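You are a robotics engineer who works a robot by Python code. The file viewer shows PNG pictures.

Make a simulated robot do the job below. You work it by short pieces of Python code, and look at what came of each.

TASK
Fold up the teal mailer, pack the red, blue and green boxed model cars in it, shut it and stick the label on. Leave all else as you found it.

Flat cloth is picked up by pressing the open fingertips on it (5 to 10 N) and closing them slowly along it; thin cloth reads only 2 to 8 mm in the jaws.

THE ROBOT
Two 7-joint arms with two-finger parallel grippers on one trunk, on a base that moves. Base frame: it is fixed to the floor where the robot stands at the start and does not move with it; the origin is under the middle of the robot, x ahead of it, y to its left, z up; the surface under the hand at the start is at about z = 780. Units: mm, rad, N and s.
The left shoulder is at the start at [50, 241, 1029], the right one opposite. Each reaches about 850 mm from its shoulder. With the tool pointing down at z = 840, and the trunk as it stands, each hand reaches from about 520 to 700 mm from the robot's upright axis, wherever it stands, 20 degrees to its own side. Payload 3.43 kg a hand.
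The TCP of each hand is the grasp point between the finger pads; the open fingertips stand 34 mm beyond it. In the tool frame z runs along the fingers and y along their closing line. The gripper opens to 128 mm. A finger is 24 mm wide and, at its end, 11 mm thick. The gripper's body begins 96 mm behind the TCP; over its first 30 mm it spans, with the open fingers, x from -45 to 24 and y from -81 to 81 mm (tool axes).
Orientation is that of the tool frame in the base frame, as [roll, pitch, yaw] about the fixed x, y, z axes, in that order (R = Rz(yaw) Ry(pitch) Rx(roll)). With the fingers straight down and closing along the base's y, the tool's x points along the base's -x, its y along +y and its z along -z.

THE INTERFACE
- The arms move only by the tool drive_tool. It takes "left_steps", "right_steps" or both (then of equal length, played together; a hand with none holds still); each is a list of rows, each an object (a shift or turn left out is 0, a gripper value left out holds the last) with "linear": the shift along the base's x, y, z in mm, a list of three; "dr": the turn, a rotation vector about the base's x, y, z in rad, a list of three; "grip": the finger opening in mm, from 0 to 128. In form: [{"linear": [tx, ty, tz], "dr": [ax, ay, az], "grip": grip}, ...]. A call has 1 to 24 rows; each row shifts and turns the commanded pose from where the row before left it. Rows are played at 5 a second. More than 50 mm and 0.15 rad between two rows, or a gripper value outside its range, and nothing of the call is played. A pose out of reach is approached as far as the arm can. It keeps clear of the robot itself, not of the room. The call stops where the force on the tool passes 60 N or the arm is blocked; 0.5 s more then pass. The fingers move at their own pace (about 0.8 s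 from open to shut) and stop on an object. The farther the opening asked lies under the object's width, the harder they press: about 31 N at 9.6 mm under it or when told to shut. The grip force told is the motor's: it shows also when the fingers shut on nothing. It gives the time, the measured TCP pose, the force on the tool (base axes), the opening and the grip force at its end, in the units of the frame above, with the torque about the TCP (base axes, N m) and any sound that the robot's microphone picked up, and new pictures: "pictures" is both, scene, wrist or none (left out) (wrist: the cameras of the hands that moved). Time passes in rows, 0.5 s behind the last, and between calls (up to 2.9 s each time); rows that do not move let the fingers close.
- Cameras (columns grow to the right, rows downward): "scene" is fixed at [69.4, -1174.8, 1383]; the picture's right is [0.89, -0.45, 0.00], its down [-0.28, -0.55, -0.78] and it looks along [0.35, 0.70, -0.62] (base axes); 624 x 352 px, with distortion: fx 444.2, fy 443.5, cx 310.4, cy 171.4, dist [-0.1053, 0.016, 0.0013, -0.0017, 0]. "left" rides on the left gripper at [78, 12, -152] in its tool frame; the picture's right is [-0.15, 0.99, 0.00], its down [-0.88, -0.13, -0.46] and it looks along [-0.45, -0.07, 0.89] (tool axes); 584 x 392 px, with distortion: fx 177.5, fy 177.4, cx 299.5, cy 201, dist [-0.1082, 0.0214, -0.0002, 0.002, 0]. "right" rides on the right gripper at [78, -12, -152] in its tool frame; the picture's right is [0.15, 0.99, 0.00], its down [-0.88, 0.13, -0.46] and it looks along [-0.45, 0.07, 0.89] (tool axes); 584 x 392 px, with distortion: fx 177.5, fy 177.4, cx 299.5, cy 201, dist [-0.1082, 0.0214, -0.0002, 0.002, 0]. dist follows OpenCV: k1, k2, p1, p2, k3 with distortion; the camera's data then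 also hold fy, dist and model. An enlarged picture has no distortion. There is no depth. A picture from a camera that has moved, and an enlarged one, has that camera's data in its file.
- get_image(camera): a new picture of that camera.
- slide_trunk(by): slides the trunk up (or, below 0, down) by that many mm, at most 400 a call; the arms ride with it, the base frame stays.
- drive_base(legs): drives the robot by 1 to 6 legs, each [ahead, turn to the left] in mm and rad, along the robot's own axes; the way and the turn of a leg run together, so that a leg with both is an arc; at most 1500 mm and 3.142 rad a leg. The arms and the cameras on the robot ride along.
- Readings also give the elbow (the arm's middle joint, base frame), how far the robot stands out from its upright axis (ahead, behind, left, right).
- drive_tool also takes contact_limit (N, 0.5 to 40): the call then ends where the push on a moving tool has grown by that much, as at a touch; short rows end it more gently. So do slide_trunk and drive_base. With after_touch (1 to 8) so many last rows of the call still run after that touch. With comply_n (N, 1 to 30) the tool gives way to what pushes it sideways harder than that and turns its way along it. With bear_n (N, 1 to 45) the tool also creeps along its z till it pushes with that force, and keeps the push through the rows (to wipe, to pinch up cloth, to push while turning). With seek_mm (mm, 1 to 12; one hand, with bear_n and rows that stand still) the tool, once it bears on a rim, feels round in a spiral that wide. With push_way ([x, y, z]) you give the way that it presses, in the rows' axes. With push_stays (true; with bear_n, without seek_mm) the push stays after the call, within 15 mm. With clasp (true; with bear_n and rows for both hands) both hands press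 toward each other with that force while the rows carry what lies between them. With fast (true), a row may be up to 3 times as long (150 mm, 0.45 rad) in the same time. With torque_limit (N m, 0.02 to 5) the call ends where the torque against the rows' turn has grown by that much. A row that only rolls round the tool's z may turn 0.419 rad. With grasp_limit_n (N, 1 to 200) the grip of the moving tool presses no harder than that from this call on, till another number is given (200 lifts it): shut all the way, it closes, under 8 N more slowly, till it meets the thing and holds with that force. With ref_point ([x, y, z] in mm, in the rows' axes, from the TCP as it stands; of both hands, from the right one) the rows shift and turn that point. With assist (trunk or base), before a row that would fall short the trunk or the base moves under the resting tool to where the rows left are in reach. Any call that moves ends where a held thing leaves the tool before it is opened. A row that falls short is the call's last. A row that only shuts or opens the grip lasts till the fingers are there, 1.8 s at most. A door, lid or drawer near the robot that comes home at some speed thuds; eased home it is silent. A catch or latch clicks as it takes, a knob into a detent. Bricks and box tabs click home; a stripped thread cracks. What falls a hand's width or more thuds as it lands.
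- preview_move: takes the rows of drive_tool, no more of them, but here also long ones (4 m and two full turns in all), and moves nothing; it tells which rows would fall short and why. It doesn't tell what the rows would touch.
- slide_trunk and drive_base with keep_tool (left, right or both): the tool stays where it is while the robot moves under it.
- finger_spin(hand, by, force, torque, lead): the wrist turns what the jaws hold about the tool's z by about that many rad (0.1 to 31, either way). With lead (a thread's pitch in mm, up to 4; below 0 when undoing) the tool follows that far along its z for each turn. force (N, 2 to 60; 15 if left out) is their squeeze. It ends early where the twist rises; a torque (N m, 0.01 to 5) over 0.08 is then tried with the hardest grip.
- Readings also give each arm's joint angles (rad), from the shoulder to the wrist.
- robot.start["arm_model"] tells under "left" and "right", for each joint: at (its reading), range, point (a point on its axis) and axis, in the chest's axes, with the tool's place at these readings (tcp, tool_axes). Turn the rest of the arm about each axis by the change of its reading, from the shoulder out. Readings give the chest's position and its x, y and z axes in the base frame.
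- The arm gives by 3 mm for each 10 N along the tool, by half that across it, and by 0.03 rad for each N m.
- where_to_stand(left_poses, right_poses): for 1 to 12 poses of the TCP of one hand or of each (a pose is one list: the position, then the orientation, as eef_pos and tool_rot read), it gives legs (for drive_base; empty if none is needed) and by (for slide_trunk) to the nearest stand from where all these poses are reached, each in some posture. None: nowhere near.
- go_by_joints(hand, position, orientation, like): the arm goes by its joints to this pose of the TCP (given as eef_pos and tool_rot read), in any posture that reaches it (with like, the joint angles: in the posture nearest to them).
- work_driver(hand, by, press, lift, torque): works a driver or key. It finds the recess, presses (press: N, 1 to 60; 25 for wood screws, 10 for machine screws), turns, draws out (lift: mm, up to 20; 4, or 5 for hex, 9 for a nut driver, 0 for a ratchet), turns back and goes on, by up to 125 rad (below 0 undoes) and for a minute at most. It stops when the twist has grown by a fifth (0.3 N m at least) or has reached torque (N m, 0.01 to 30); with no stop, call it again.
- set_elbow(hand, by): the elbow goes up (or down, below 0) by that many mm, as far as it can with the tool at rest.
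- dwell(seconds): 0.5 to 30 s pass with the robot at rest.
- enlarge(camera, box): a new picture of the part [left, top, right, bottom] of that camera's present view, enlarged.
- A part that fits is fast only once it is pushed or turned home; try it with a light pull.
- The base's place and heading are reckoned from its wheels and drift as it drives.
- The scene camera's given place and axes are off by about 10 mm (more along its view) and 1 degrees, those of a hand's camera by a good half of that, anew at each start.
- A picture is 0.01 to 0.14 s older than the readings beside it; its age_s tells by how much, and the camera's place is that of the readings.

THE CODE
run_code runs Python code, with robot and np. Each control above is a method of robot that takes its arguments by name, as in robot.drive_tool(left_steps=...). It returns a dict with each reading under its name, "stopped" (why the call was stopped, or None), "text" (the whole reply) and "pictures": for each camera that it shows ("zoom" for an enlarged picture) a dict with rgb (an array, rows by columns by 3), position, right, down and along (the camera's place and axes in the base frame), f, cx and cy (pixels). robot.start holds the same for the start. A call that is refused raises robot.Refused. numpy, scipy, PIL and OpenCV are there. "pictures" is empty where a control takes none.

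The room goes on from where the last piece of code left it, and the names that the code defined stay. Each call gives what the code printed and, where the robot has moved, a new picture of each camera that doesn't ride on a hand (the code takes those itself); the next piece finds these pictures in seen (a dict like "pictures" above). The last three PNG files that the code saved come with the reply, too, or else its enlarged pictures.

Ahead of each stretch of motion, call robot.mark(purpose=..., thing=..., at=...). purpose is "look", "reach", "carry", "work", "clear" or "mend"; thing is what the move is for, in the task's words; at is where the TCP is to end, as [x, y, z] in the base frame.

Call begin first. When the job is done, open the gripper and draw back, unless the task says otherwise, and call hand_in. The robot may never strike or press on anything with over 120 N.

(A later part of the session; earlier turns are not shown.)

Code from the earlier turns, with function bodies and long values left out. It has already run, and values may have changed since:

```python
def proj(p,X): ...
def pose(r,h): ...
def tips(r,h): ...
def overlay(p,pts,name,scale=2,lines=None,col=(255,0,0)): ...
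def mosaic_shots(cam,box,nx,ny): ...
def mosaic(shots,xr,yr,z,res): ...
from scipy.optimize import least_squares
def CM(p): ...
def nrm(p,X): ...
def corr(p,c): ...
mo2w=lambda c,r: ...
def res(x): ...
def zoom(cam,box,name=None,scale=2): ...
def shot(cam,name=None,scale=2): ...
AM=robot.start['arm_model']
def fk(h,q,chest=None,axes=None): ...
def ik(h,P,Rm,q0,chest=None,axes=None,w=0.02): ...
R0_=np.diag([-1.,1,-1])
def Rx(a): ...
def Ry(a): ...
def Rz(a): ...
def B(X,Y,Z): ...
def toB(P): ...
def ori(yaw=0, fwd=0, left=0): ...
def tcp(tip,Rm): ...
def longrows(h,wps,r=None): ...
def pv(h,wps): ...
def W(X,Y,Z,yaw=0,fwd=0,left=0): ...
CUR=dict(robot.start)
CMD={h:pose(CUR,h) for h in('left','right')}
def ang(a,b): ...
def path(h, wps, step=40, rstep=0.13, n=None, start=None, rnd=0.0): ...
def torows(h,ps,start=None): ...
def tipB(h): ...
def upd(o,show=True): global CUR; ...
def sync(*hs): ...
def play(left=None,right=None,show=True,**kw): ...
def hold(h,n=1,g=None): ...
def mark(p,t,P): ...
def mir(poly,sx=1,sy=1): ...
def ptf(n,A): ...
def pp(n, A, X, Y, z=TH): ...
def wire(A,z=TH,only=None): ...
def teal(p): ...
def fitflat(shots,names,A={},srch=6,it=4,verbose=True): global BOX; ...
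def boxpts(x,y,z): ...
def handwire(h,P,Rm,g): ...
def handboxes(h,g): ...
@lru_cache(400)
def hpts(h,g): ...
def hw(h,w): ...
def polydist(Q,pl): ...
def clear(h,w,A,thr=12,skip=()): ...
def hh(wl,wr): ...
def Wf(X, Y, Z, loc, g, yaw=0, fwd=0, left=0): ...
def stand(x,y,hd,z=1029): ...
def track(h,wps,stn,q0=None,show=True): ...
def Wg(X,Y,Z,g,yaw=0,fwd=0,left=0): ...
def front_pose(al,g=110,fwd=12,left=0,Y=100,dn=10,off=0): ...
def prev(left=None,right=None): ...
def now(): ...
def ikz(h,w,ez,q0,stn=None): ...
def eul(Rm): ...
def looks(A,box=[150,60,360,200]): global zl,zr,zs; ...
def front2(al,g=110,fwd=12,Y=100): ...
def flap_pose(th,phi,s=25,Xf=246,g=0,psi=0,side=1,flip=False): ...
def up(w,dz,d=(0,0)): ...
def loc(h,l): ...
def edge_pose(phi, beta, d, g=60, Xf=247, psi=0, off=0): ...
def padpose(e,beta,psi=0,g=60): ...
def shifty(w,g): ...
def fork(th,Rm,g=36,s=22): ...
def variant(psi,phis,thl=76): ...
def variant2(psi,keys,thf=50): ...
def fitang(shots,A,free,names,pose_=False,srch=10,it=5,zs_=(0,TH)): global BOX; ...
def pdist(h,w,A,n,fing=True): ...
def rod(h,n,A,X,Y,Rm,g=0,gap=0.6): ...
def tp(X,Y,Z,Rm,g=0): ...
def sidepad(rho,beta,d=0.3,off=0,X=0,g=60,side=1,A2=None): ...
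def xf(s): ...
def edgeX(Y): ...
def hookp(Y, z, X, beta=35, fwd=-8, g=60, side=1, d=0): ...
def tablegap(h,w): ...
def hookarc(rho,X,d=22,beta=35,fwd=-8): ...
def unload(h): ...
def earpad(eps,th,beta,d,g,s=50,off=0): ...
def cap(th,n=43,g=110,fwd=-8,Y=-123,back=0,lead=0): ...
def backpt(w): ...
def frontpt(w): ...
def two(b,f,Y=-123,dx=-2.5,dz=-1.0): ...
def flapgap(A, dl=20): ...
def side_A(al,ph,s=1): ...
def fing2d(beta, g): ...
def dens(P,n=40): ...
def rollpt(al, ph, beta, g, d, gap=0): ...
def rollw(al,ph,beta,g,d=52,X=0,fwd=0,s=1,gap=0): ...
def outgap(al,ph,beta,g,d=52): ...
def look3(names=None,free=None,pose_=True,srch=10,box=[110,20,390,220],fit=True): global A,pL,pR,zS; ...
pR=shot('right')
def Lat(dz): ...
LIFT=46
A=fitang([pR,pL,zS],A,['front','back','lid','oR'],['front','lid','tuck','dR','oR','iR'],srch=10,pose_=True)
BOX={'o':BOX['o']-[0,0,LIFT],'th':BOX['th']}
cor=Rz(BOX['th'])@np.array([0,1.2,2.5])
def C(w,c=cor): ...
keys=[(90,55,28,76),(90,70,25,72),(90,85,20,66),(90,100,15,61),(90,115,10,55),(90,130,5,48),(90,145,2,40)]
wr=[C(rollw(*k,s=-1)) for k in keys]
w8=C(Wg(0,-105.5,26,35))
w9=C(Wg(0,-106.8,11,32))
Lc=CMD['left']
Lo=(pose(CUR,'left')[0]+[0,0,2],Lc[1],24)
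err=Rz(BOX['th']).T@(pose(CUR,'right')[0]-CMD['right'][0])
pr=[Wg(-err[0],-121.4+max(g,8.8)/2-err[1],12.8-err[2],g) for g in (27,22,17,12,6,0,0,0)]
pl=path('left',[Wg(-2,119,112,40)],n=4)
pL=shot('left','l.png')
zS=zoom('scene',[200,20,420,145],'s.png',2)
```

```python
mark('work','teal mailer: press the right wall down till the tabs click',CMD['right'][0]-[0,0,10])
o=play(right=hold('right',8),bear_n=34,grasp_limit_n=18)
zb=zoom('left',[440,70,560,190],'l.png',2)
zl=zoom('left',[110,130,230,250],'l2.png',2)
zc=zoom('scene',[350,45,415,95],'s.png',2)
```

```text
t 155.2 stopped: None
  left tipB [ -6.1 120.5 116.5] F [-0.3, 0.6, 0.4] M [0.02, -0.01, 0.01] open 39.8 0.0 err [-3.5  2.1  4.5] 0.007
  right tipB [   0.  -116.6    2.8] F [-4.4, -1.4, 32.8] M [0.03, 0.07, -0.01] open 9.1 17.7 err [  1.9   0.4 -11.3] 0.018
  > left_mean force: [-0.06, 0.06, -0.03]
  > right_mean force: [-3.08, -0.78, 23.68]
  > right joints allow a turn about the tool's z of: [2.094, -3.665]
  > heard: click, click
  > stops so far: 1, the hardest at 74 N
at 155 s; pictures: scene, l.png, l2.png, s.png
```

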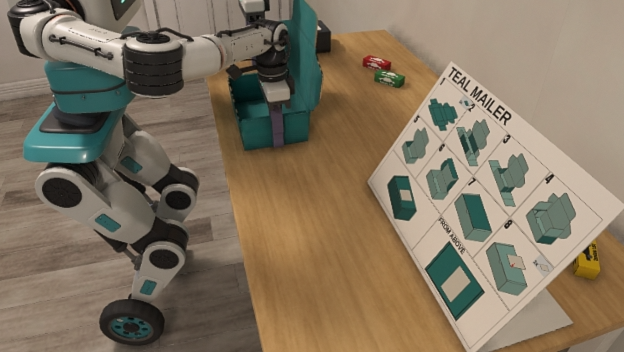

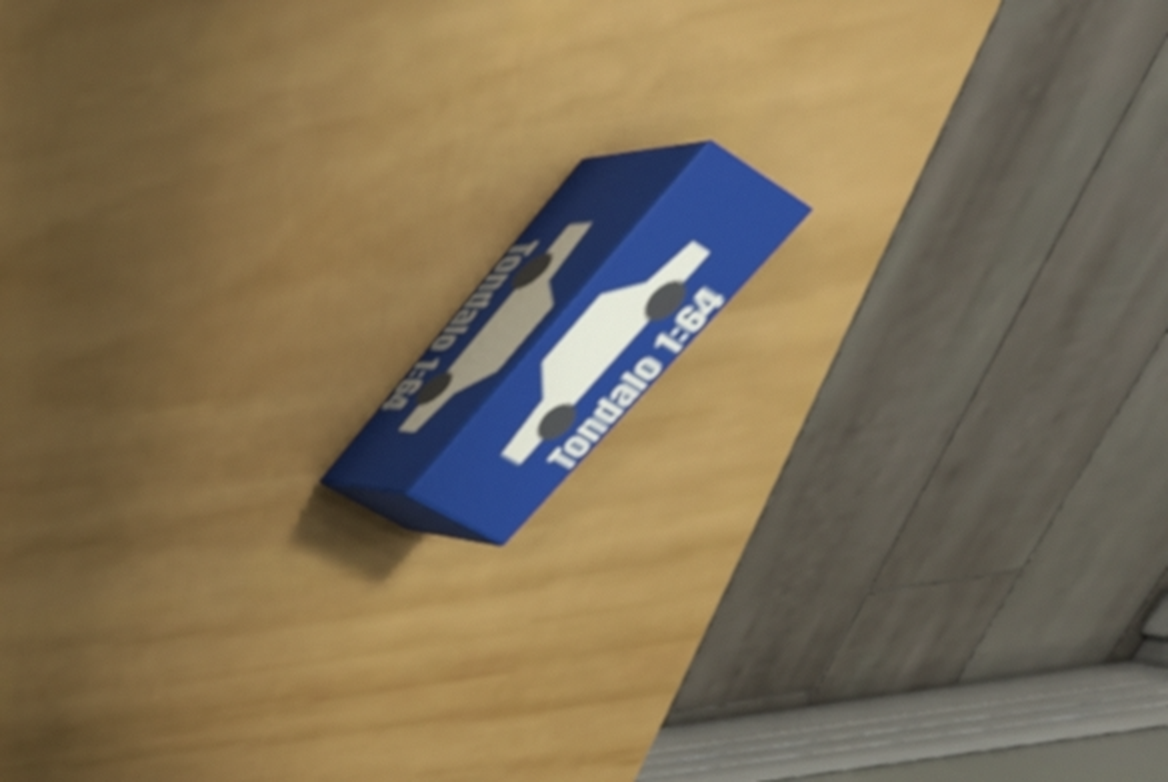

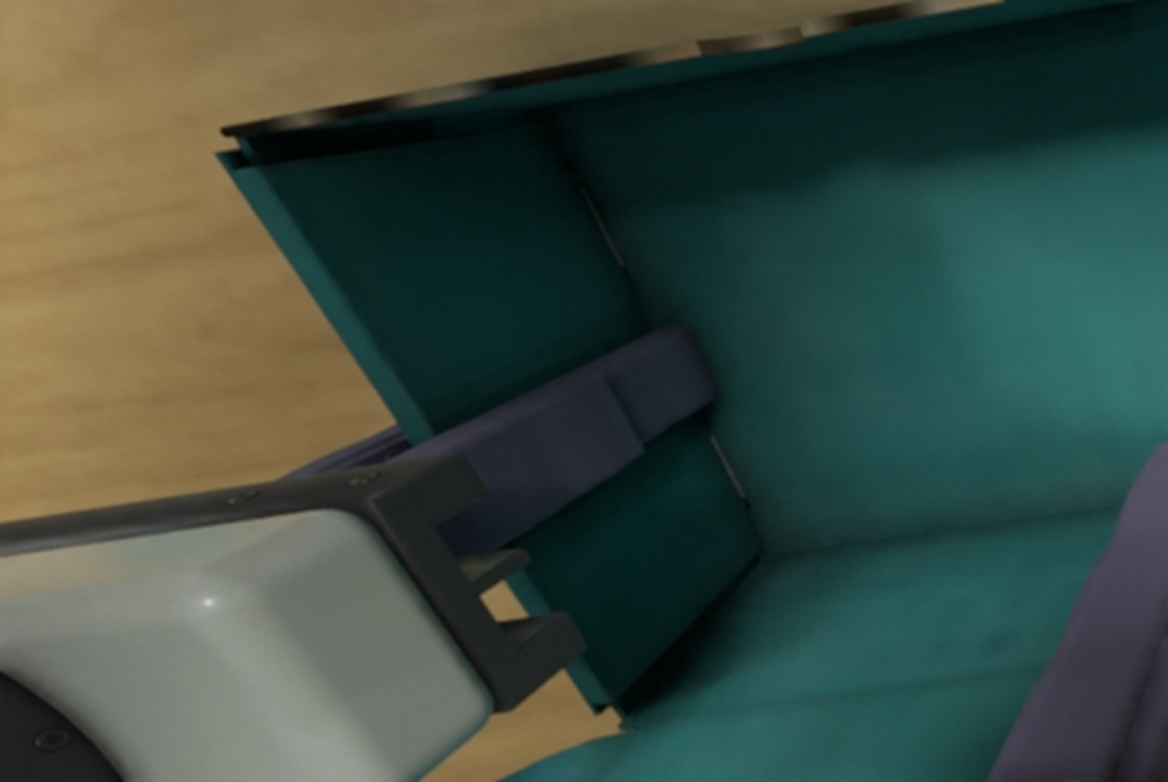

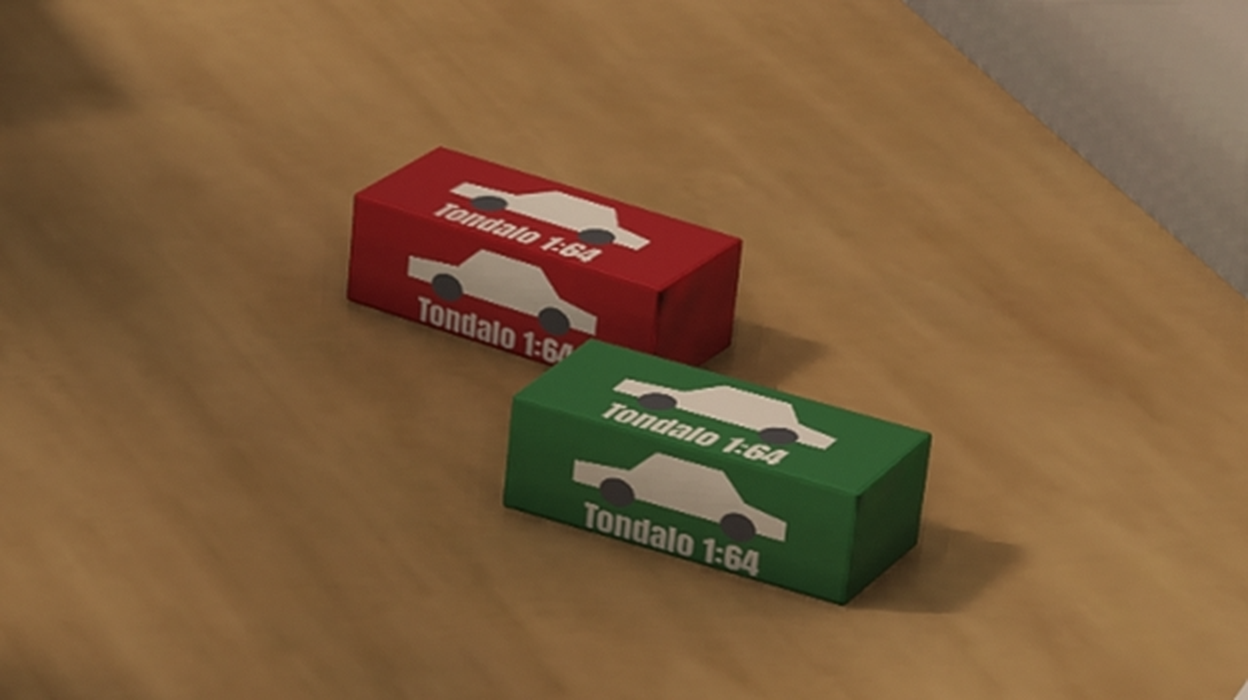

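```python
def fitcar(p,top,bot,x0,dims=None,s=2):
    # top: 4 corner pixels in order; bot: {index:pixel}
    def cs(x):
        L,Wd,H=dims if dims is not None else x[3:6];c=np.array([[-1,-1],[1,-1],[1,1],[-1,1]])*[L/2,Wd/2]
        return np.c_[c,np.full(4,H)]@Rz(x[2]).T+[x[0],x[1],780]
    best=None
    for perm in [np.roll(np.arange(4)[::d],k) for d in(1,-1) for k in range(4)]:
        def f(x):
            T=cs(x)[perm];Bt=T*[1,1,0]+[0,0,780]
            P=np.vstack([T]+[Bt[[i]] for i in bot]);uv=np.array(list(top)+list(bot.values()),float)
            return (proj(p,P)-((uv+.5)/s-.5)).ravel()
        r=least_squares(f,np.r_[x0,[83,34,28] if dims is None else []])
        if (dims is not None or (r.x[3]>r.x[4]>0)) and (best is None or r.cost<best.cost): best=r
    print(best.x.round(1),'rms px',np.sqrt(np.mean(best.fun**2)).round(2));return best.x
cb=fitcar(zb,[(711,140),(812,209),(500,545),(408,492)],{0:(582,159),3:(321,482)},[462,228,-45])
cr=fitcar(zc,[(440,147),(743,239),(659,291),(355,195)],{3:(347,298),1:(731,345)},[827,-77,-45])
cg=fitcar(zc,[(596,339),(932,434),(857,494),(513,399)],{3:(503,506),2:(845,604),1:(918,543)},[805,-181,-55])
def oriW(az,tilt,flip=False):
    # world frame: fingers lean by tilt toward azimuth az; they close across that direction
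    return Rz(az)@Ry(-tilt)@R0_
for nm,c in(('red',cr),('green',cg)):
    az=(c[2]+90)%180-90
    for tilt in (30,40,50):
        Rm=oriW(az,tilt);P=np.array([c[0],c[1],780+8+12*np.sin(np.radians(tilt))])+Rz(az)@[6,0,0]-34*Rm[:,2]
        print(nm,round(az),tilt,P.round());track('left',[(P,Rm)],now())
        r=robot.where_to_stand(left_poses=[list(map(float,P))+eul(Rm)]);print('   ',r['text'][:200])
```

```text
[457.6 218.8 -42.3  83.6  34.8  26.2] rms px 0.45
[826.7 -76.7 -65.6  83.1  35.7  25.8] rms px 0.19
[ 804.6 -181.5  -61.2   82.7   36.4   25.8] rms px 0.64
red -66 30 [822. -67. 823.]
  q [1.62, 0.43, -2.16, 0.96, -1.57, 0.46, -2.98] err 40.8 0.41 elbow [339. 356.   2.] wrist [ 597.  258. -116.]
    legs: [[75.0, 0.0], [0.0, -0.524]]
by: 0.0
red -66 40 [820. -62. 822.]
  q [1.6, 0.49, -2.19, 1.01, -1.57, 0.27, -2.98] err 35.1 0.37 elbow [331. 373.  -3.] wrist [ 585.  283. -136.]
    legs: [[75.0, 0.0], [0.0, -0.524]]
by: 0.0
red -66 50 [818. -58. 819.]
  q [1.57, 0.54, -2.23, 1.03, -1.57, 0.06, -2.98] err 31.5 0.34 elbow [325. 386. -12.] wrist [ 573.  306. -162.]
    legs: [[0.0, 0.785], [106.1, 0.0], [0.0, -1.047]]
by: 0.0
green -61 30 [ 799. -172.  823.]
  q [1.52, 0.21, -1.98, 0.74, -1.57, 0.58, -2.98] err 40.6 0.33 elbow [356. 289. -23.] wrist [ 619.  172. -110.]
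    legs: [[75.0, 0.0], [0.0, -0.524]]
by: 0.0
green -61 40 [ 797. -168.  822.]
  q [1.5, 0.28, -2.0, 0.8, -1.57, 0.41, -2.98] err 31.7 0.27 elbow [352. 309. -29.] wrist [ 611.  194. -130.]
    legs: [[75.0, 0.0], [0.0, -0.524]]
by: 0.0
green -61 50 [ 795. -164.  819.]
  q [1.47, 0.33, -2.03, 0.85, -1.57, 0.21, -2.98] err 25.6 0.23 elbow [347. 325. -38.] wrist [ 601.  215. -155.]
    legs: [[0.0, -0.464], [167.7, 0.0], [0.0, 0.464]]
by: 0.0
at 155 s; pictures: scene
```

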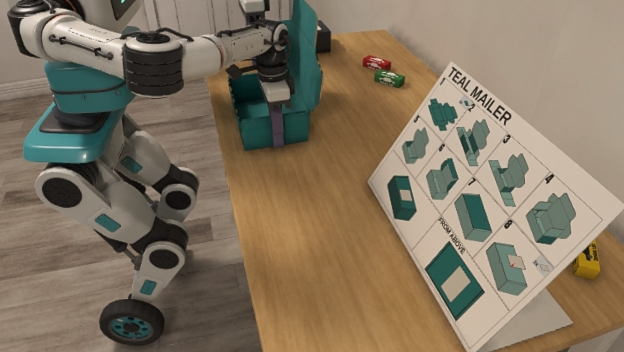

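```python
pR=shot('right');pL=shot('left');zS=zoom('scene',[0,40,300,352])
hd=CUR['robot x, y, heading'] if 'robot x, y, heading' in CUR else None
print(hd,AM['left']['range'])
def rp(a,l,z): return np.array([1.1,-2.1,0])+Rz(np.degrees(-0.378))@[a,l,0]+[0,0,z]
ls=[]
for z in (780,):
    for a in (0,100,150,200): ls.append(np.array([rp(a,l,z) for l in np.linspace(-200,200,9)]))
    for l in (-200,0,200): ls.append(np.array([rp(a,l,z) for a in np.linspace(0,200,9)]))
ls.append(np.array([rp(0,0,z) for z in np.linspace(0,1200,13)]))
overlay(zS,None,'s.png',2,lines=ls);overlay(pR,None,'r.png',2,lines=ls);overlay(pL,None,'l.png',2,lines=ls)
```

```text
[1.1, -2.1, -0.378] [[-1.15192, 2.96706], [-0.40143, 2.56563], [-2.56563, 2.56563], [0.03491, 2.51327], [-2.86234, 2.86234], [-2.00713, 2.00713], [-3.00197, 3.00197]]
at 155 s; pictures: s.png, r.png, l.png
```

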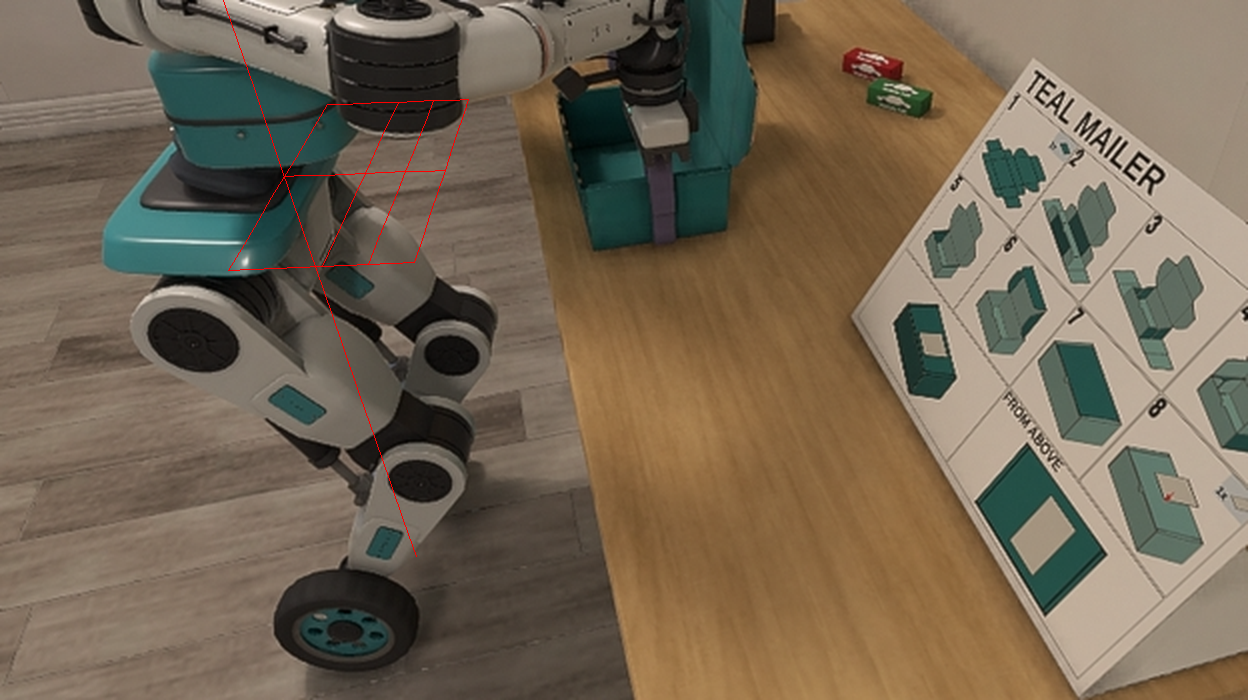

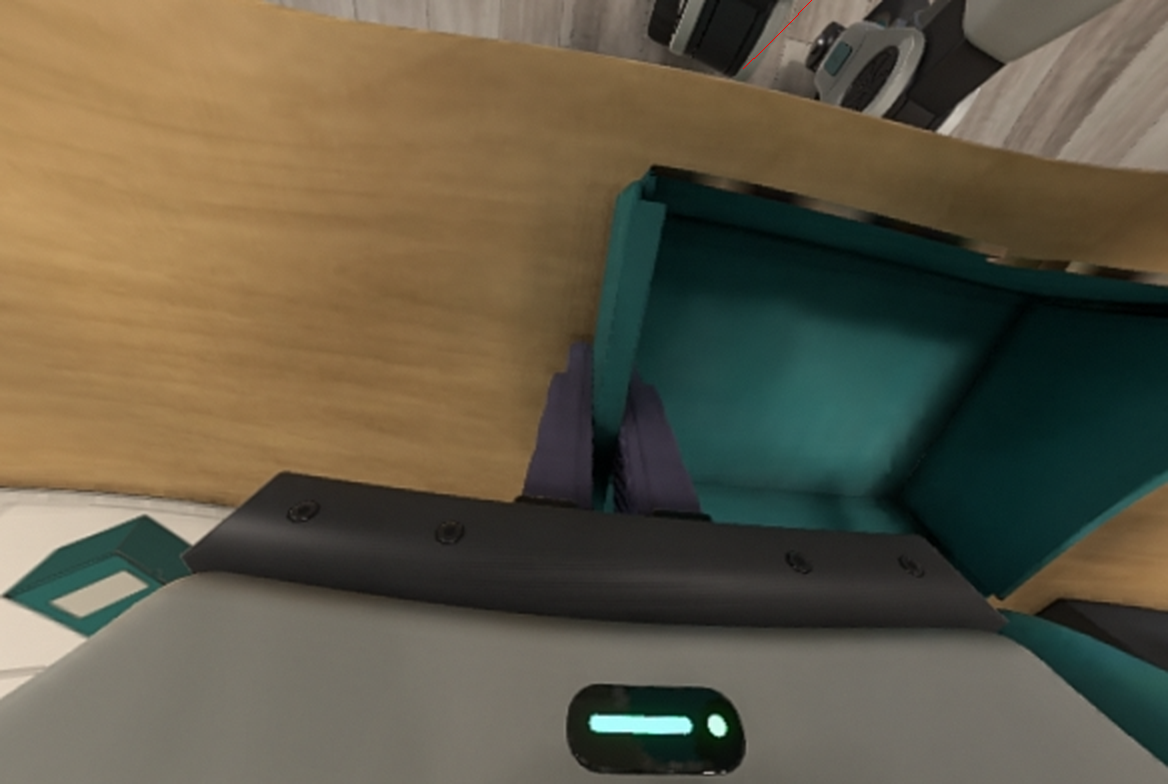

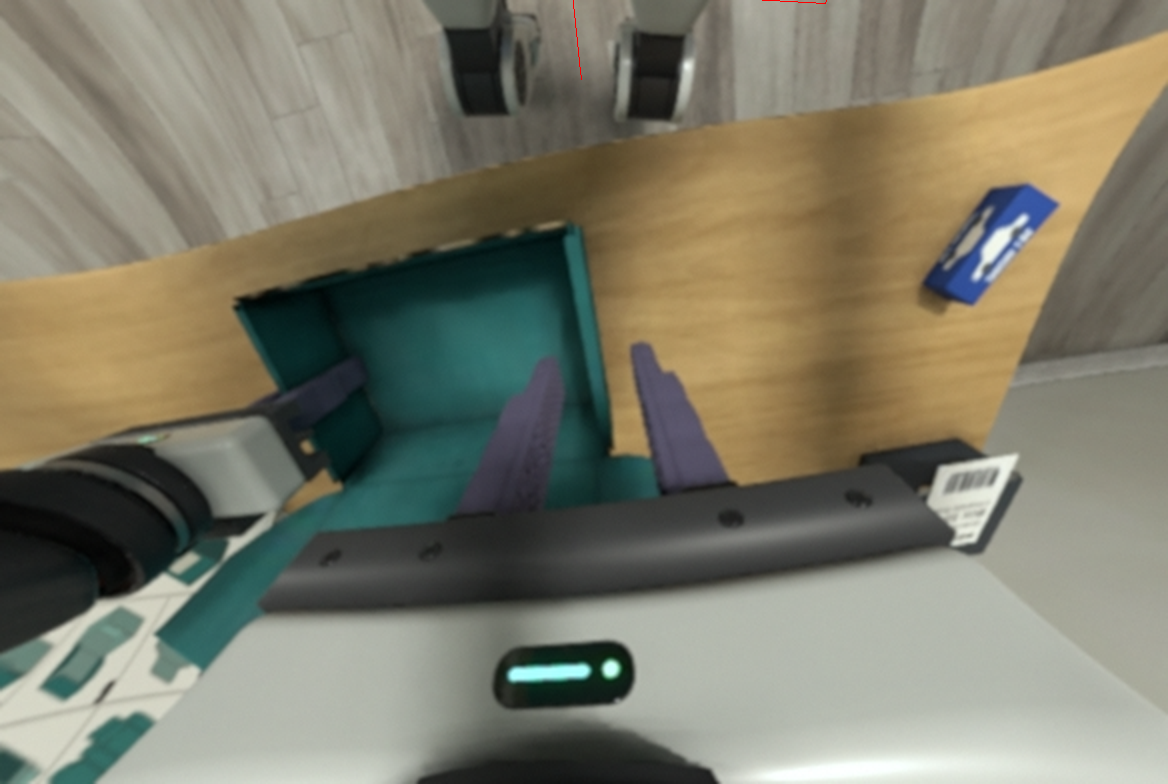

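```python
def stand(d,turn=0,dz=0):
    c,ax=now();h=-0.378+turn/2;c2=c+np.array([d*np.cos(h),d*np.sin(h),dz]);return c2,ax@Rz(np.degrees(turn)).T
def oriW(az,tilt,yaw=0): return Rz(az)@Ry(-tilt)@Rz(yaw)@R0_
def gcar(c,az,tilt,yaw,g=62,h=5):
    Rm=oriW(az,tilt,yaw);t=np.radians(tilt)
    tip=np.array([c[0],c[1],780+h+12*np.sin(t)])+Rz(az)@[9*np.tan(t),0,0]
    return tip-34*Rm[:,2],Rm,g
qL=np.array(CUR['left_joint angles']);qR=np.array(CUR['right_joint angles']);print(qL,qR)
def sol(h,w,stn,q0,n=4):
    q=np.array(q0,float)
    for _ in range(n): q,e1,e2=ik(h,w[0],w[1],q,*stn)
    pts=fk(h,q,*stn)[2];return q,round(e1,1),round(e2,2),pts[3].round(),pts[5].round()
for d,turn in((110,0),(130,0),(150,0),(120,-0.1)):
    S=stand(d,turn);print('stand',d,turn)
    for nm,c in(('red',cr),('green',cg)):
        for tilt in(12,20,28):
            q0=np.array([1.6,0.4,-1.9,0.8,-1.5,1.0,0.3]);q,e1,e2,el,wr_=sol('left',gcar(c,c[2],tilt,180),S,q0)
            print('  ',nm,tilt,q.round(2),e1,e2,el,wr_)
```

```text
[ 1.9  0.4 -1.8  1.7 -1.3  1.4 -1.6] [ 1.5  0.7 -1.7  1.7  1.5 -1.4  0.8]
stand 110 0
   red 12 [ 1.5  0.3 -1.7  0.5 -1.3  1.3 -0.6] 0.0 0.0 [ 542.  114. 1090.] [ 804.  -27. 1052.]
   red 20 [ 1.5  0.5 -1.7  0.8 -1.3  1.1 -0.5] 0.0 0.0 [ 546.  173. 1091.] [ 790.    4. 1043.]
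   red 28 [ 1.5  0.6 -1.7  0.9 -1.3  0.9 -0.5] 0.0 0.0 [ 542.  214. 1084.] [ 776.   34. 1029.]
   green 12 [ 1.5 -0.1 -1.7  0.1 -1.3  1.2 -0.5] 4.9 0.03 [ 507.   16. 1082.] [ 768. -129. 1051.]
   green 20 [ 1.5  0.2 -1.7  0.6 -1.3  1.1 -0.3] 0.0 0.0 [ 537.   91. 1089.] [ 762. -103. 1043.]
   green 28 [ 1.5  0.4 -1.8  0.9 -1.4  0.9 -0.2] 0.0 0.0 [ 545.  141. 1088.] [ 746.  -75. 1029.]
stand 130 0
   red 12 [ 1.5  0.4 -1.8  0.7 -1.3  1.2 -0.5] 0.0 0.0 [ 565.  148. 1100.] [ 804.  -27. 1052.]
   red 20 [ 1.5  0.6 -1.8  0.9 -1.3  1.1 -0.4] 0.0 0.0 [ 563.  194. 1098.] [ 790.    4. 1043.]
   red 28 [ 1.5  0.7 -1.7  1.1 -1.3  0.9 -0.4] 0.0 0.0 [ 556.  230. 1090.] [ 776.   34. 1029.]
   green 12 [ 1.5  0.1 -1.8  0.5 -1.3  1.2 -0.3] 0.0 0.0 [ 546.   53. 1091.] [ 778. -134. 1052.]
   green 20 [ 1.5  0.3 -1.8  0.8 -1.4  1.  -0.2] 0.0 0.0 [ 562.  115. 1097.] [ 762. -103. 1043.]
   green 28 [ 1.5  0.4 -1.8  1.  -1.4  0.9 -0.1] 0.0 0.0 [ 565.  156. 1095.] [ 746.  -75. 1029.]
stand 150 0
   red 12 [ 1.6  0.5 -1.8  0.9 -1.4  1.2 -0.4] 0.0 0.0 [ 583.  169. 1107.] [ 804.  -27. 1052.]
   red 20 [ 1.6  0.6 -1.8  1.1 -1.4  1.  -0.3] 0.0 0.0 [ 578.  209. 1104.] [ 790.    4. 1043.]
   red 28 [ 1.5  0.8 -1.8  1.2 -1.4  0.9 -0.4] 0.0 0.0 [ 570.  242. 1095.] [ 776.   34. 1029.]
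   green 12 [ 1.5  0.2 -1.8  0.7 -1.4  1.2 -0.2] 0.0 0.0 [ 576.   83. 1102.] [ 778. -134. 1052.]
   green 20 [ 1.6  0.4 -1.8  1.  -1.4  1.  -0.1] 0.0 0.0 [ 583.  131. 1104.] [ 762. -103. 1043.]
   green 28 [ 1.5  0.5 -1.8  1.2 -1.5  0.8 -0. ] 0.0 0.0 [ 583.  168. 1102.] [ 746.  -75. 1029.]
stand 120 -0.1
   red 12 [ 1.6  0.6 -1.8  0.9 -1.3  1.2 -0.4] 0.0 0.0 [ 573.  157. 1105.] [ 804.  -27. 1052.]
   red 20 [ 1.5  0.7 -1.8  1.  -1.3  1.  -0.4] 0.0 0.0 [ 568.  198. 1102.] [ 790.    4. 1043.]
   red 28 [ 1.5  0.8 -1.7  1.2 -1.3  0.9 -0.4] 0.0 0.0 [ 559.  232. 1095.] [ 776.   34. 1029.]
   green 12 [ 1.5  0.3 -1.8  0.7 -1.4  1.2 -0.2] 0.0 0.0 [ 566.   73. 1100.] [ 778. -134. 1052.]
   green 20 [ 1.6  0.5 -1.8  1.  -1.4  1.  -0.1] 0.0 0.0 [ 573.  123. 1103.] [ 762. -103. 1043.]
   green 28 [ 1.5  0.6 -1.8  1.1 -1.4  0.8 -0.1] 0.0 0.0 [ 573.  161. 1100.] [ 746.  -75. 1029.]
at 155 s; pictures: none, as the robot has not moved
```

```python
D=120;S=stand(D);hv=np.array([np.cos(-0.378),np.sin(-0.378),0])
def sh(w): return (w[0]-D*hv,)+tuple(w[1:])
def sideR(psi,s=1,az=0,dn=0):
    # hand from side s (1 = left), pointing inward; camera direction psi from up toward the front; az: pointing forward; dn: pointing down
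    z=np.array([0,-s,0.]);p=np.radians(psi);x=np.array([-np.sin(p),0,np.cos(p)]);M=np.c_[x,np.cross(z,x),z]
    return Rz(BOX['th'])@Rz(-s*az)@Rx(s*dn)@M
def place(Y,tilt=20,X=0,dz=0,g=0):
    w=gcar(B(X,Y,0),BOX['th'],tilt,180,g);return up(w,2.8+dz)
q0=np.array([1.8,0.3,-1.9,1.9,-1.4,1.2,1.8])
for Y in(-60,0,60):
    w=place(Y,g=46);print('place',Y,sol('left',w,S,q0),clear('left',w,A,thr=25))
    print('   ',robot.where_to_stand(left_poses=[list(map(float,sh(w)[0]))+eul(w[1])])['text'].replace('\n',' '))
for X,z,psi in[(85,270,0),(50,250,55),(45,215,110),(40,180,20),(-20,190,40),(-50,130,70),(-30,100,90),(85,270,180),(45,215,290),(-20,190,220),(-30,100,270)]:
    w=tp(X,70,z,sideR(psi))
    for q0 in([1.6,1.0,-2.0,2.3,-1.5,0.3,0.],):
        print('side',X,z,psi,sol('left',w,S,np.array(q0)),robot.where_to_stand(left_poses=[list(map(float,sh(w)[0]))+eul(w[1])])['text'].replace('\n',' '))
w=Wg(0,-123.5,84,70,90,0,16);print('hold',sol('right',w,S,qR))
```

```text
place -60 (array([ 1.8, -0.3, -2. ,  1.7, -1.7,  1.3,  2.2]), np.float64(0.0), np.float64(0.0), array([ 460.,  -53., 1178.]), array([ 300., -270., 1046.])) {'base': ('tip+', 5.0), 'feR': ('fin+', 15.1), 'beR': ('fin+', 15.8), 'oR': ('fin+', 16.8), 'sR': ('fin+', 12.0), 'iR': ('tip+', 0.0), 'table': ('tip+', 7.8)}
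    legs: [] by: 0.0
place 0 (array([ 1.8, -0.2, -2. ,  1.9, -1.7,  1.3,  2.3]), np.float64(0.0), np.float64(0.0), array([ 491.,  -15., 1184.]), array([ 310., -211., 1046.])) {'base': ('tip+', 5.0), 'table': ('tip+', 7.8)}
    legs: [] by: 0.0
place 60 (array([ 1.8, -0. , -2. ,  2.1, -1.8,  1.3,  2.4]), np.float64(0.0), np.float64(0.0), array([ 518.,   29., 1183.]), array([ 321., -152., 1046.])) {'base': ('tip+', 5.0), 'feL': ('fin-', 15.1), 'beL': ('fin-', 15.8), 'oL': ('fin-', 18.4), 'sL': ('fin-', 13.8), 'iL': ('fin-', 12.4), 'table': ('tip+', 7.8)}
    legs: [] by: 0.0
solution.py:74: UserWarning: Gimbal lock detected. Setting third angle to zero since it is not possible to uniquely determine all angles.
side 85 270 0 (array([ 0.7,  1.1, -0.8,  2.2, -0.7,  0.5, -1.2]), np.float64(0.0), np.float64(0.0), array([ 446.,  373., 1005.]), array([ 543.,   92., 1050.])) legs: [] by: 0.0
side 50 250 55 (array([ 1.8,  1.2, -2.2,  2.3, -2.4, -0.4, -0.3]), np.float64(0.0), np.float64(0.0), array([ 468.,  377., 1134.]), array([ 509.,   98., 1030.])) legs: [] by: 0.0
side 45 215 110 (array([ 1.5,  1.2, -1.9,  2.3, -2.6, -0.4, -1.3]), np.float64(0.0), np.float64(0.0), array([ 466.,  380., 1096.]), array([504.,  99., 995.])) legs: [] by: 0.0
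side 40 180 20 (array([ 1.6,  1.1, -2.3,  2.2, -2.3, -0.5, -0.1]), np.float64(0.0), np.float64(0.0), array([ 486.,  359., 1112.]), array([499., 100., 960.])) legs: [] by: 0.0
side -20 190 40 (array([ 1.5,  1.2, -2.1,  2.4, -2.3, -0.4, -0.6]), np.float64(0.0), np.float64(0.0), array([ 460.,  385., 1091.]), array([440., 111., 970.])) legs: [] by: 0.0
side -50 130 70 (array([ 1.1,  1.2, -2. ,  2.4, -2.3, -0.4, -1.3]), np.float64(0.0), np.float64(0.0), array([ 456.,  380., 1047.]), array([411., 116., 910.])) legs: [] by: 0.0
side -30 100 90 (array([ 1. ,  1.1, -2. ,  2.2, -2.4, -0.5, -1.6]), np.float64(0.0), np.float64(0.0), array([ 461.,  370., 1032.]), array([430., 113., 880.])) legs: [] by: 0.0
side 85 270 180 (array([ 1.4,  1.2, -1.6,  2.2,  0.2,  0.4,  1.2]), np.float64(0.0), np.float64(0.0), array([ 467.,  379., 1094.]), array([ 543.,   92., 1050.])) legs: [] by: 0.0
side 45 215 290 (array([ 0.6,  1.2, -1. ,  2.3, -0.3,  0.4, -0.5]), np.float64(0.0), np.float64(0.0), array([ 432.,  390., 1016.]), array([504.,  99., 995.])) legs: [] by: 0.0
side -20 190 220 (array([ 0.6,  1.3, -1.2,  2.4,  0. ,  0.3,  0.2]), np.float64(0.0), np.float64(0.0), array([ 418.,  405., 1027.]), array([440., 111., 970.])) legs: [] by: 0.0
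side -30 100 270 (array([ 0.1,  1.1, -0.9,  2.2, -0.3,  0.4, -0.6]), np.float64(0.0), np.float64(0.0), array([374., 398., 957.]), array([430., 113., 880.])) legs: [] by: 0.0
hold (array([ 1.5,  1.1, -1.5,  2.1,  1.8, -1.4, -0.7]), np.float64(0.0), np.float64(0.0), array([ 115., -592., 1112.]), array([ 362., -422., 1124.]))
at 155 s; pictures: scene
```

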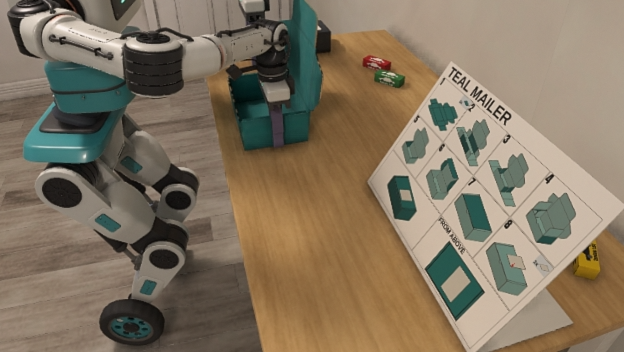

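```python
A.update(side_A(90,180,-1))
unload('right');t=tipB('right')
rw=sh(Wg(63,-225,135,70,90,0,16))
pr=[Wg(t[0],t[1],1,26),Wg(t[0],t[1],8,30)]
pr+=path('right',[Wg(-3,-117,100,36),Wg(-20,-160,128,55,30,0,6),rw],start=pr[-1],step=42,rstep=0.145)
wb=gcar(cb,cb[2],0,0,g=64,h=5)
pl=path('left',[Wg(10,250,125,55,-14),up(wb,75),up(wb,45)],step=36)
for w in pr: 
    c=clear('right',w,A,thr=8)
    if c: print(toB(w[0]+34*w[1][:,2]).round(),c)
if prev(left=pl,right=pr):
    mark('reach','blue boxed model car',pl[-1][0])
    o=play(left=pl,right=pr,grasp_limit_n=20)
def carwire(c,z0=780):
    V=np.array([[-1,-1],[1,-1],[1,1],[-1,1],[-1,-1]])*[41.5,17.8];T=np.c_[V,np.full(5,26.)]@Rz(c[2]).T+[c[0],c[1],z0];Bt=T-[0,0,26]
    return [T,Bt]+[np.array([T[i],Bt[i]]) for i in range(4)]
z=zoom('left',[220,90,400,270]);overlay(z,None,'l.png',2,lines=carwire(cb))
zS=zoom('scene',[120,10,420,220]);pR=shot('right')
A=fitang([zS,pR],A,['front','back','lid'],['front','lid','tuck','dR','dL','oR'],srch=6,pose_=True)
overlay(zS,None,'s.png',2,lines=wire(A))
```

```text
[   0. -117.    1.] {'base': ('tip+', 0.0), 'table': ('tip+', 1.0)}
[   0. -117.    8.] {'base': ('tip+', 5.2)}
16 rows: every row is in reach
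t 159.8 stopped: None
  left tipB [-22.9 453.1  53.9] F [0.2, -0.8, 0.2] M [0.01, 0.01, 0.01] open 63.8 0.1 err [0.2 3.3 3.9] 0.013
  right tipB [ -59.3 -205.5  138.2] F [0.0, 0.1, -0.4] M [0.0, -0.03, 0.01] open 70.4 0.1 err [-4.9 -2.5  3.3] 0.016
  > left joints allow a turn about the tool's z of: [0.175, -5.76]
  > right joints allow a turn about the tool's z of: [4.189, -1.92]
  > stops so far: 1, the hardest at 74 N
114 pts med 0.19 {'front': 85.4, 'back': 86.9, 'dL': 20.4, 'lid': -2.0, 'tuck': 0.0, 'dR': 1.0, 'beL': 90.0, 'feL': 90.0, 'oL': 90.0, 'iL': 90.0, 'beR': 90.0, 'feR': 90.0, 'sL': 90.0, 'oR': 90.0, 'sR': 90.0, 'iR': 90.0} {'o': array([ 396.2, -225. ,  780. ]), 'th': np.float64(-10.199580930096431)}
at 160 s; pictures: scene, l.png, s.png
```

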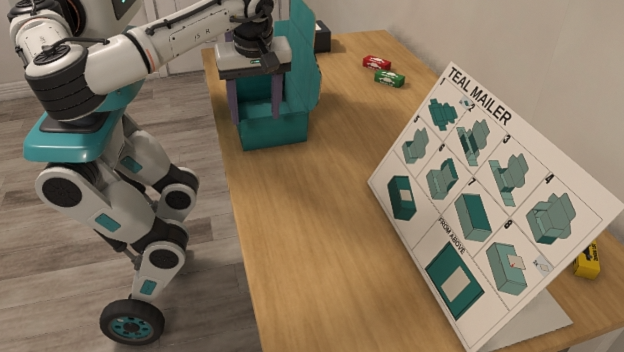

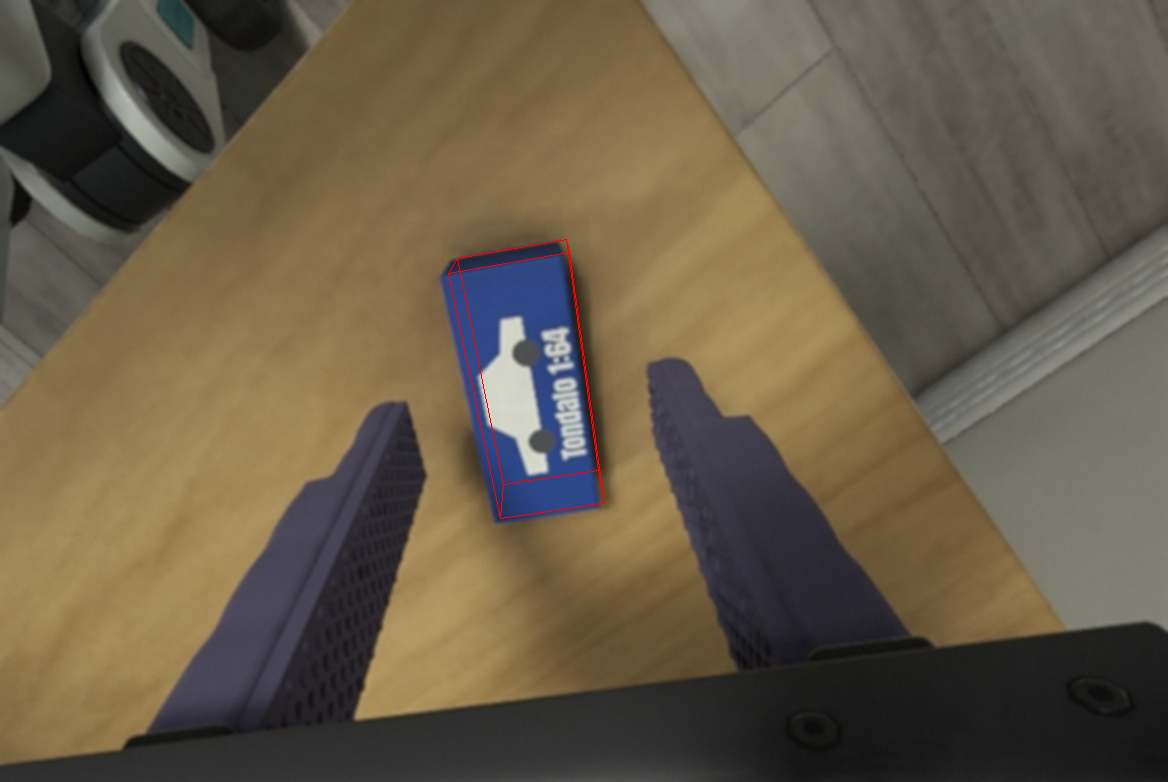

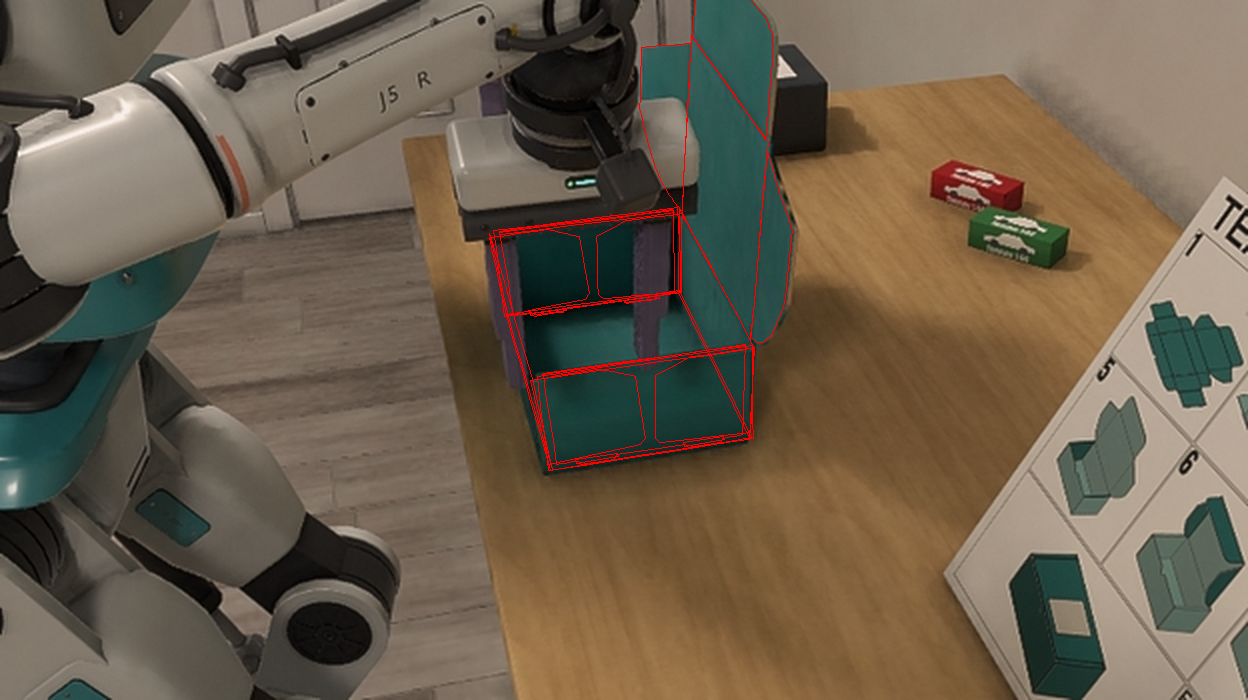

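```python
eL=pose(CUR,'left')[0]-CMD['left'][0]
wb=gcar(cb+[-1,-1,0,0,0,0],cb[2],0,0,g=58,h=6);wb=(wb[0]-eL*[1,1,0.6],wb[1],58)
pl=path('left',[wb],n=3)+[(wb[0],wb[1],20)]*4
if prev(left=pl):
    mark('reach','blue boxed model car',pl[-1][0])
    o=play(left=pl)
z=zoom('left',[220,90,400,270],'l.png',2)
```

```text
7 rows: every row is in reach
t 162.7 stopped: None
  left tipB [-19.3 445.6   6.4] F [-0.2, -0.3, -0.1] M [0.0, 0.02, -0.03] open 35.1 18.1 err [-0.3  2.1  2.7] 0.012
  right tipB [ -57.8 -207.   138.2] F [-0.8, 0.6, 0.0] M [0.0, -0.02, 0.04] open 70.4 0.2 err [-4.8 -2.4  3.3] 0.016
  > left_mean force: [-0.13, -0.01, -0.32]
  > right_mean force: [0.36, -0.31, 0.02]
  > left joints allow a turn about the tool's z of: [0.175, -5.76]
  > stops so far: 1, the hardest at 74 N
at 163 s; pictures: scene, l.png
```

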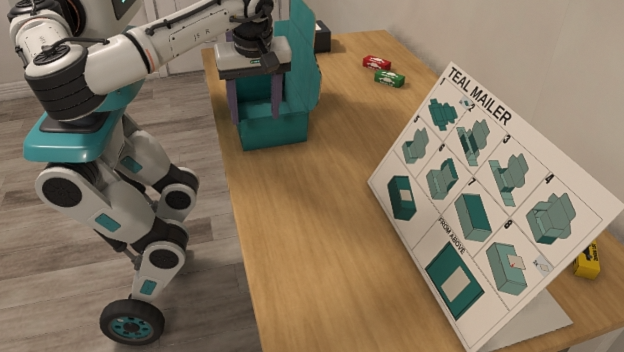

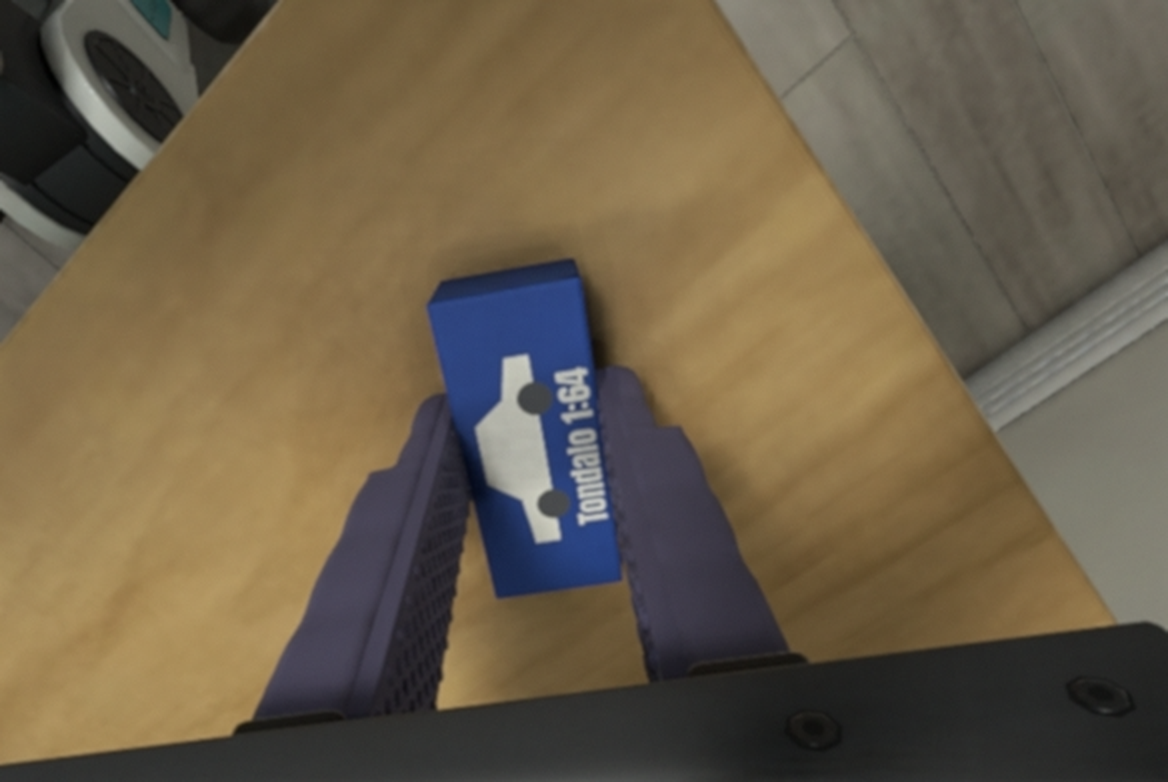

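```python
w0=CMD['left']+(20,)
wl=[up(w0,40,(0,-6)),Wg(-16,360,100,20,-24),Wg(-8,170,122,20,-6),Wg(-2,20,115,20),Wg(0,-50,85,20),Wg(0,-63,35,20)]
pl=path('left',wl,step=44);pl+=path('left',[Wg(0,-63,6.5,20)],start=pl[-1],n=2)
print(min(hh(w,(*CMD['right'],70)) for w in pl[-6:]))
for w in pl:
    c=clear('left',(w[0],w[1],36),A,thr=12)
    if c: print(toB(w[0]+34*w[1][:,2]).round(),c)
if prev(left=pl):
    mark('carry','blue boxed model car',pl[-1][0])
    o=play(left=pl)
z=zoom('left',[180,70,420,270],'l.png',2)
```

```text
(62, 'body', 'tip-')
[ -0. -63.   6.] {'base': ('tip+', 3.7), 'table': ('tip+', 6.5)}
16 rows: every row is in reach
t 166.3 stopped: None
  left tipB [ -0.5 -61.3  10.6] F [0.4, -0.4, -0.4] M [0.04, 0.03, 0.02] open 35.1 18.0 err [0.  1.6 4.1] 0.006
  right tipB [ -57.8 -207.1  138.3] F [0.5, 0.7, 0.4] M [0.02, 0.0, -0.01] open 70.4 0.0 err [-4.8 -2.5  3.4] 0.016
  > left joints allow a turn about the tool's z of: [1.222, -2.967]
  > stops so far: 1, the hardest at 74 N
at 166 s; pictures: scene, l.png
```

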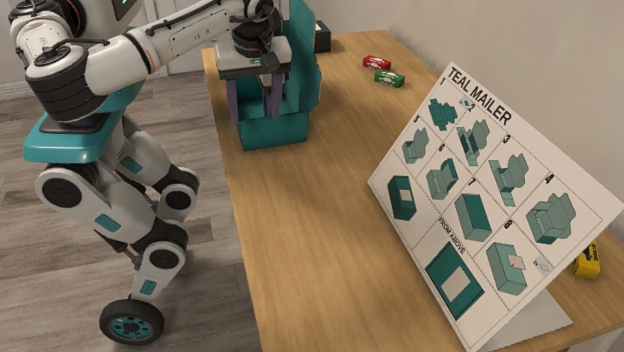

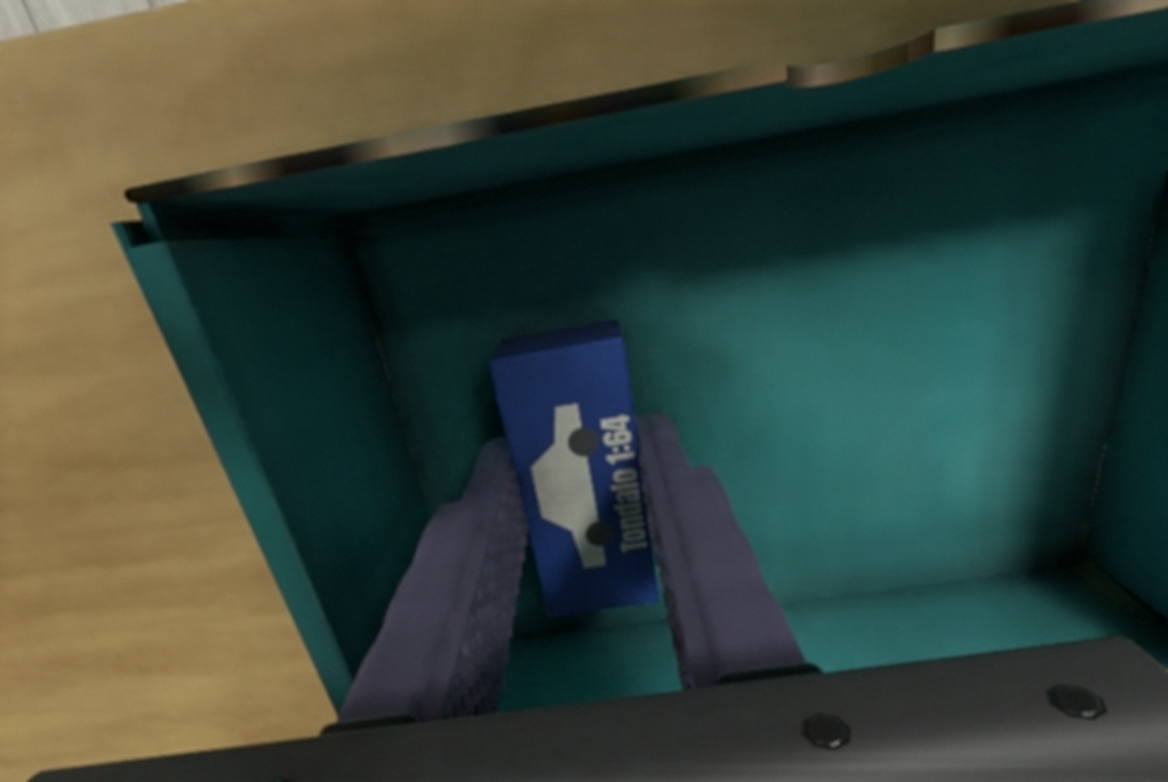

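```python
w0=up(CMD['left']+(20,),-1.6)
wred=gcar(cr,cr[2],20,180,g=64,h=6)
def back_(w,d): return (w[0]-d*w[1][:,2],)+tuple(w[1:])
preRed=back_(wred,62)
mark('clear','blue boxed model car',up(w0,95)[0])
pl=[w0,(w0[0],w0[1],50),(w0[0],w0[1],50)]
wl=[Wg(0,-60,60,50),Wg(-3,-35,108,56,5),Wg(-8,110,128,60,35),Wg(25,245,132,64,68,0,-4),Wg(130,285,125,64,98,3,-10),sh(preRed)]
pl+=path('left',wl,start=pl[-1],step=46,rstep=0.148)
for w in pl:
    c=clear('left',w,A,thr=25)
    if c: print(toB(w[0]+34*w[1][:,2]).round(),c)
if prev(left=pl):
    o=play(left=pl[:5],show=False)
    mark('reach','red boxed model car',pl[-1][0])
    o=play(left=pl[5:])
pL=shot('left');overlay(pL,None,'l.png',2,lines=carwire(cr)+carwire(cg))
```

```text
[ -0. -63.   5.] {'base': ('tip+', 2.1), 'sR': ('fin-', 23.8), 'iR': ('fin-', 22.4), 'table': ('tip+', 4.9)}
[ -0. -63.   5.] {'base': ('tip+', 2.1), 'feR': ('fin-', 10.1), 'beR': ('fin-', 10.1), 'oR': ('fin-', 13.4), 'sR': ('fin-', 8.8), 'iR': ('fin-', 7.4), 'table': ('tip+', 4.9)}
[ -0. -63.   5.] {'base': ('tip+', 2.1), 'feR': ('fin-', 10.1), 'beR': ('fin-', 10.1), 'oR': ('fin-', 13.4), 'sR': ('fin-', 8.8), 'iR': ('fin-', 7.4), 'table': ('tip+', 4.9)}
[ -0. -61.  50.] {'feR': ('tip-', 18.6), 'beR': ('tip-', 18.6), 'oR': ('fin-', 20.3), 'sR': ('fin-', 16.2), 'iR': ('tip-', 15.9)}
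[  8. 178. 130.] {'dL': ('fin-', 12.3)}
[ 17. 212. 131.] {'dL': ('fin-', 11.2)}
20 rows: every row is in reach
t 171.8 stopped: None
  left tipB [267.6 264.1  71.9] F [-0.3, -0.1, 0.3] M [-0.01, -0.01, 0.02] open 64.1 0.2 err [-1.3  4.   3.4] 0.012
  right tipB [ -58.1 -206.9  138.5] F [0.0, 0.2, 0.6] M [0.02, 0.0, -0.02] open 70.4 0.1 err [-5.  -2.2  3.6] 0.017
  > left joints allow a turn about the tool's z of: [2.618, -3.665]
  > stops so far: 1, the hardest at 74 N
at 172 s; pictures: scene, l.png
```

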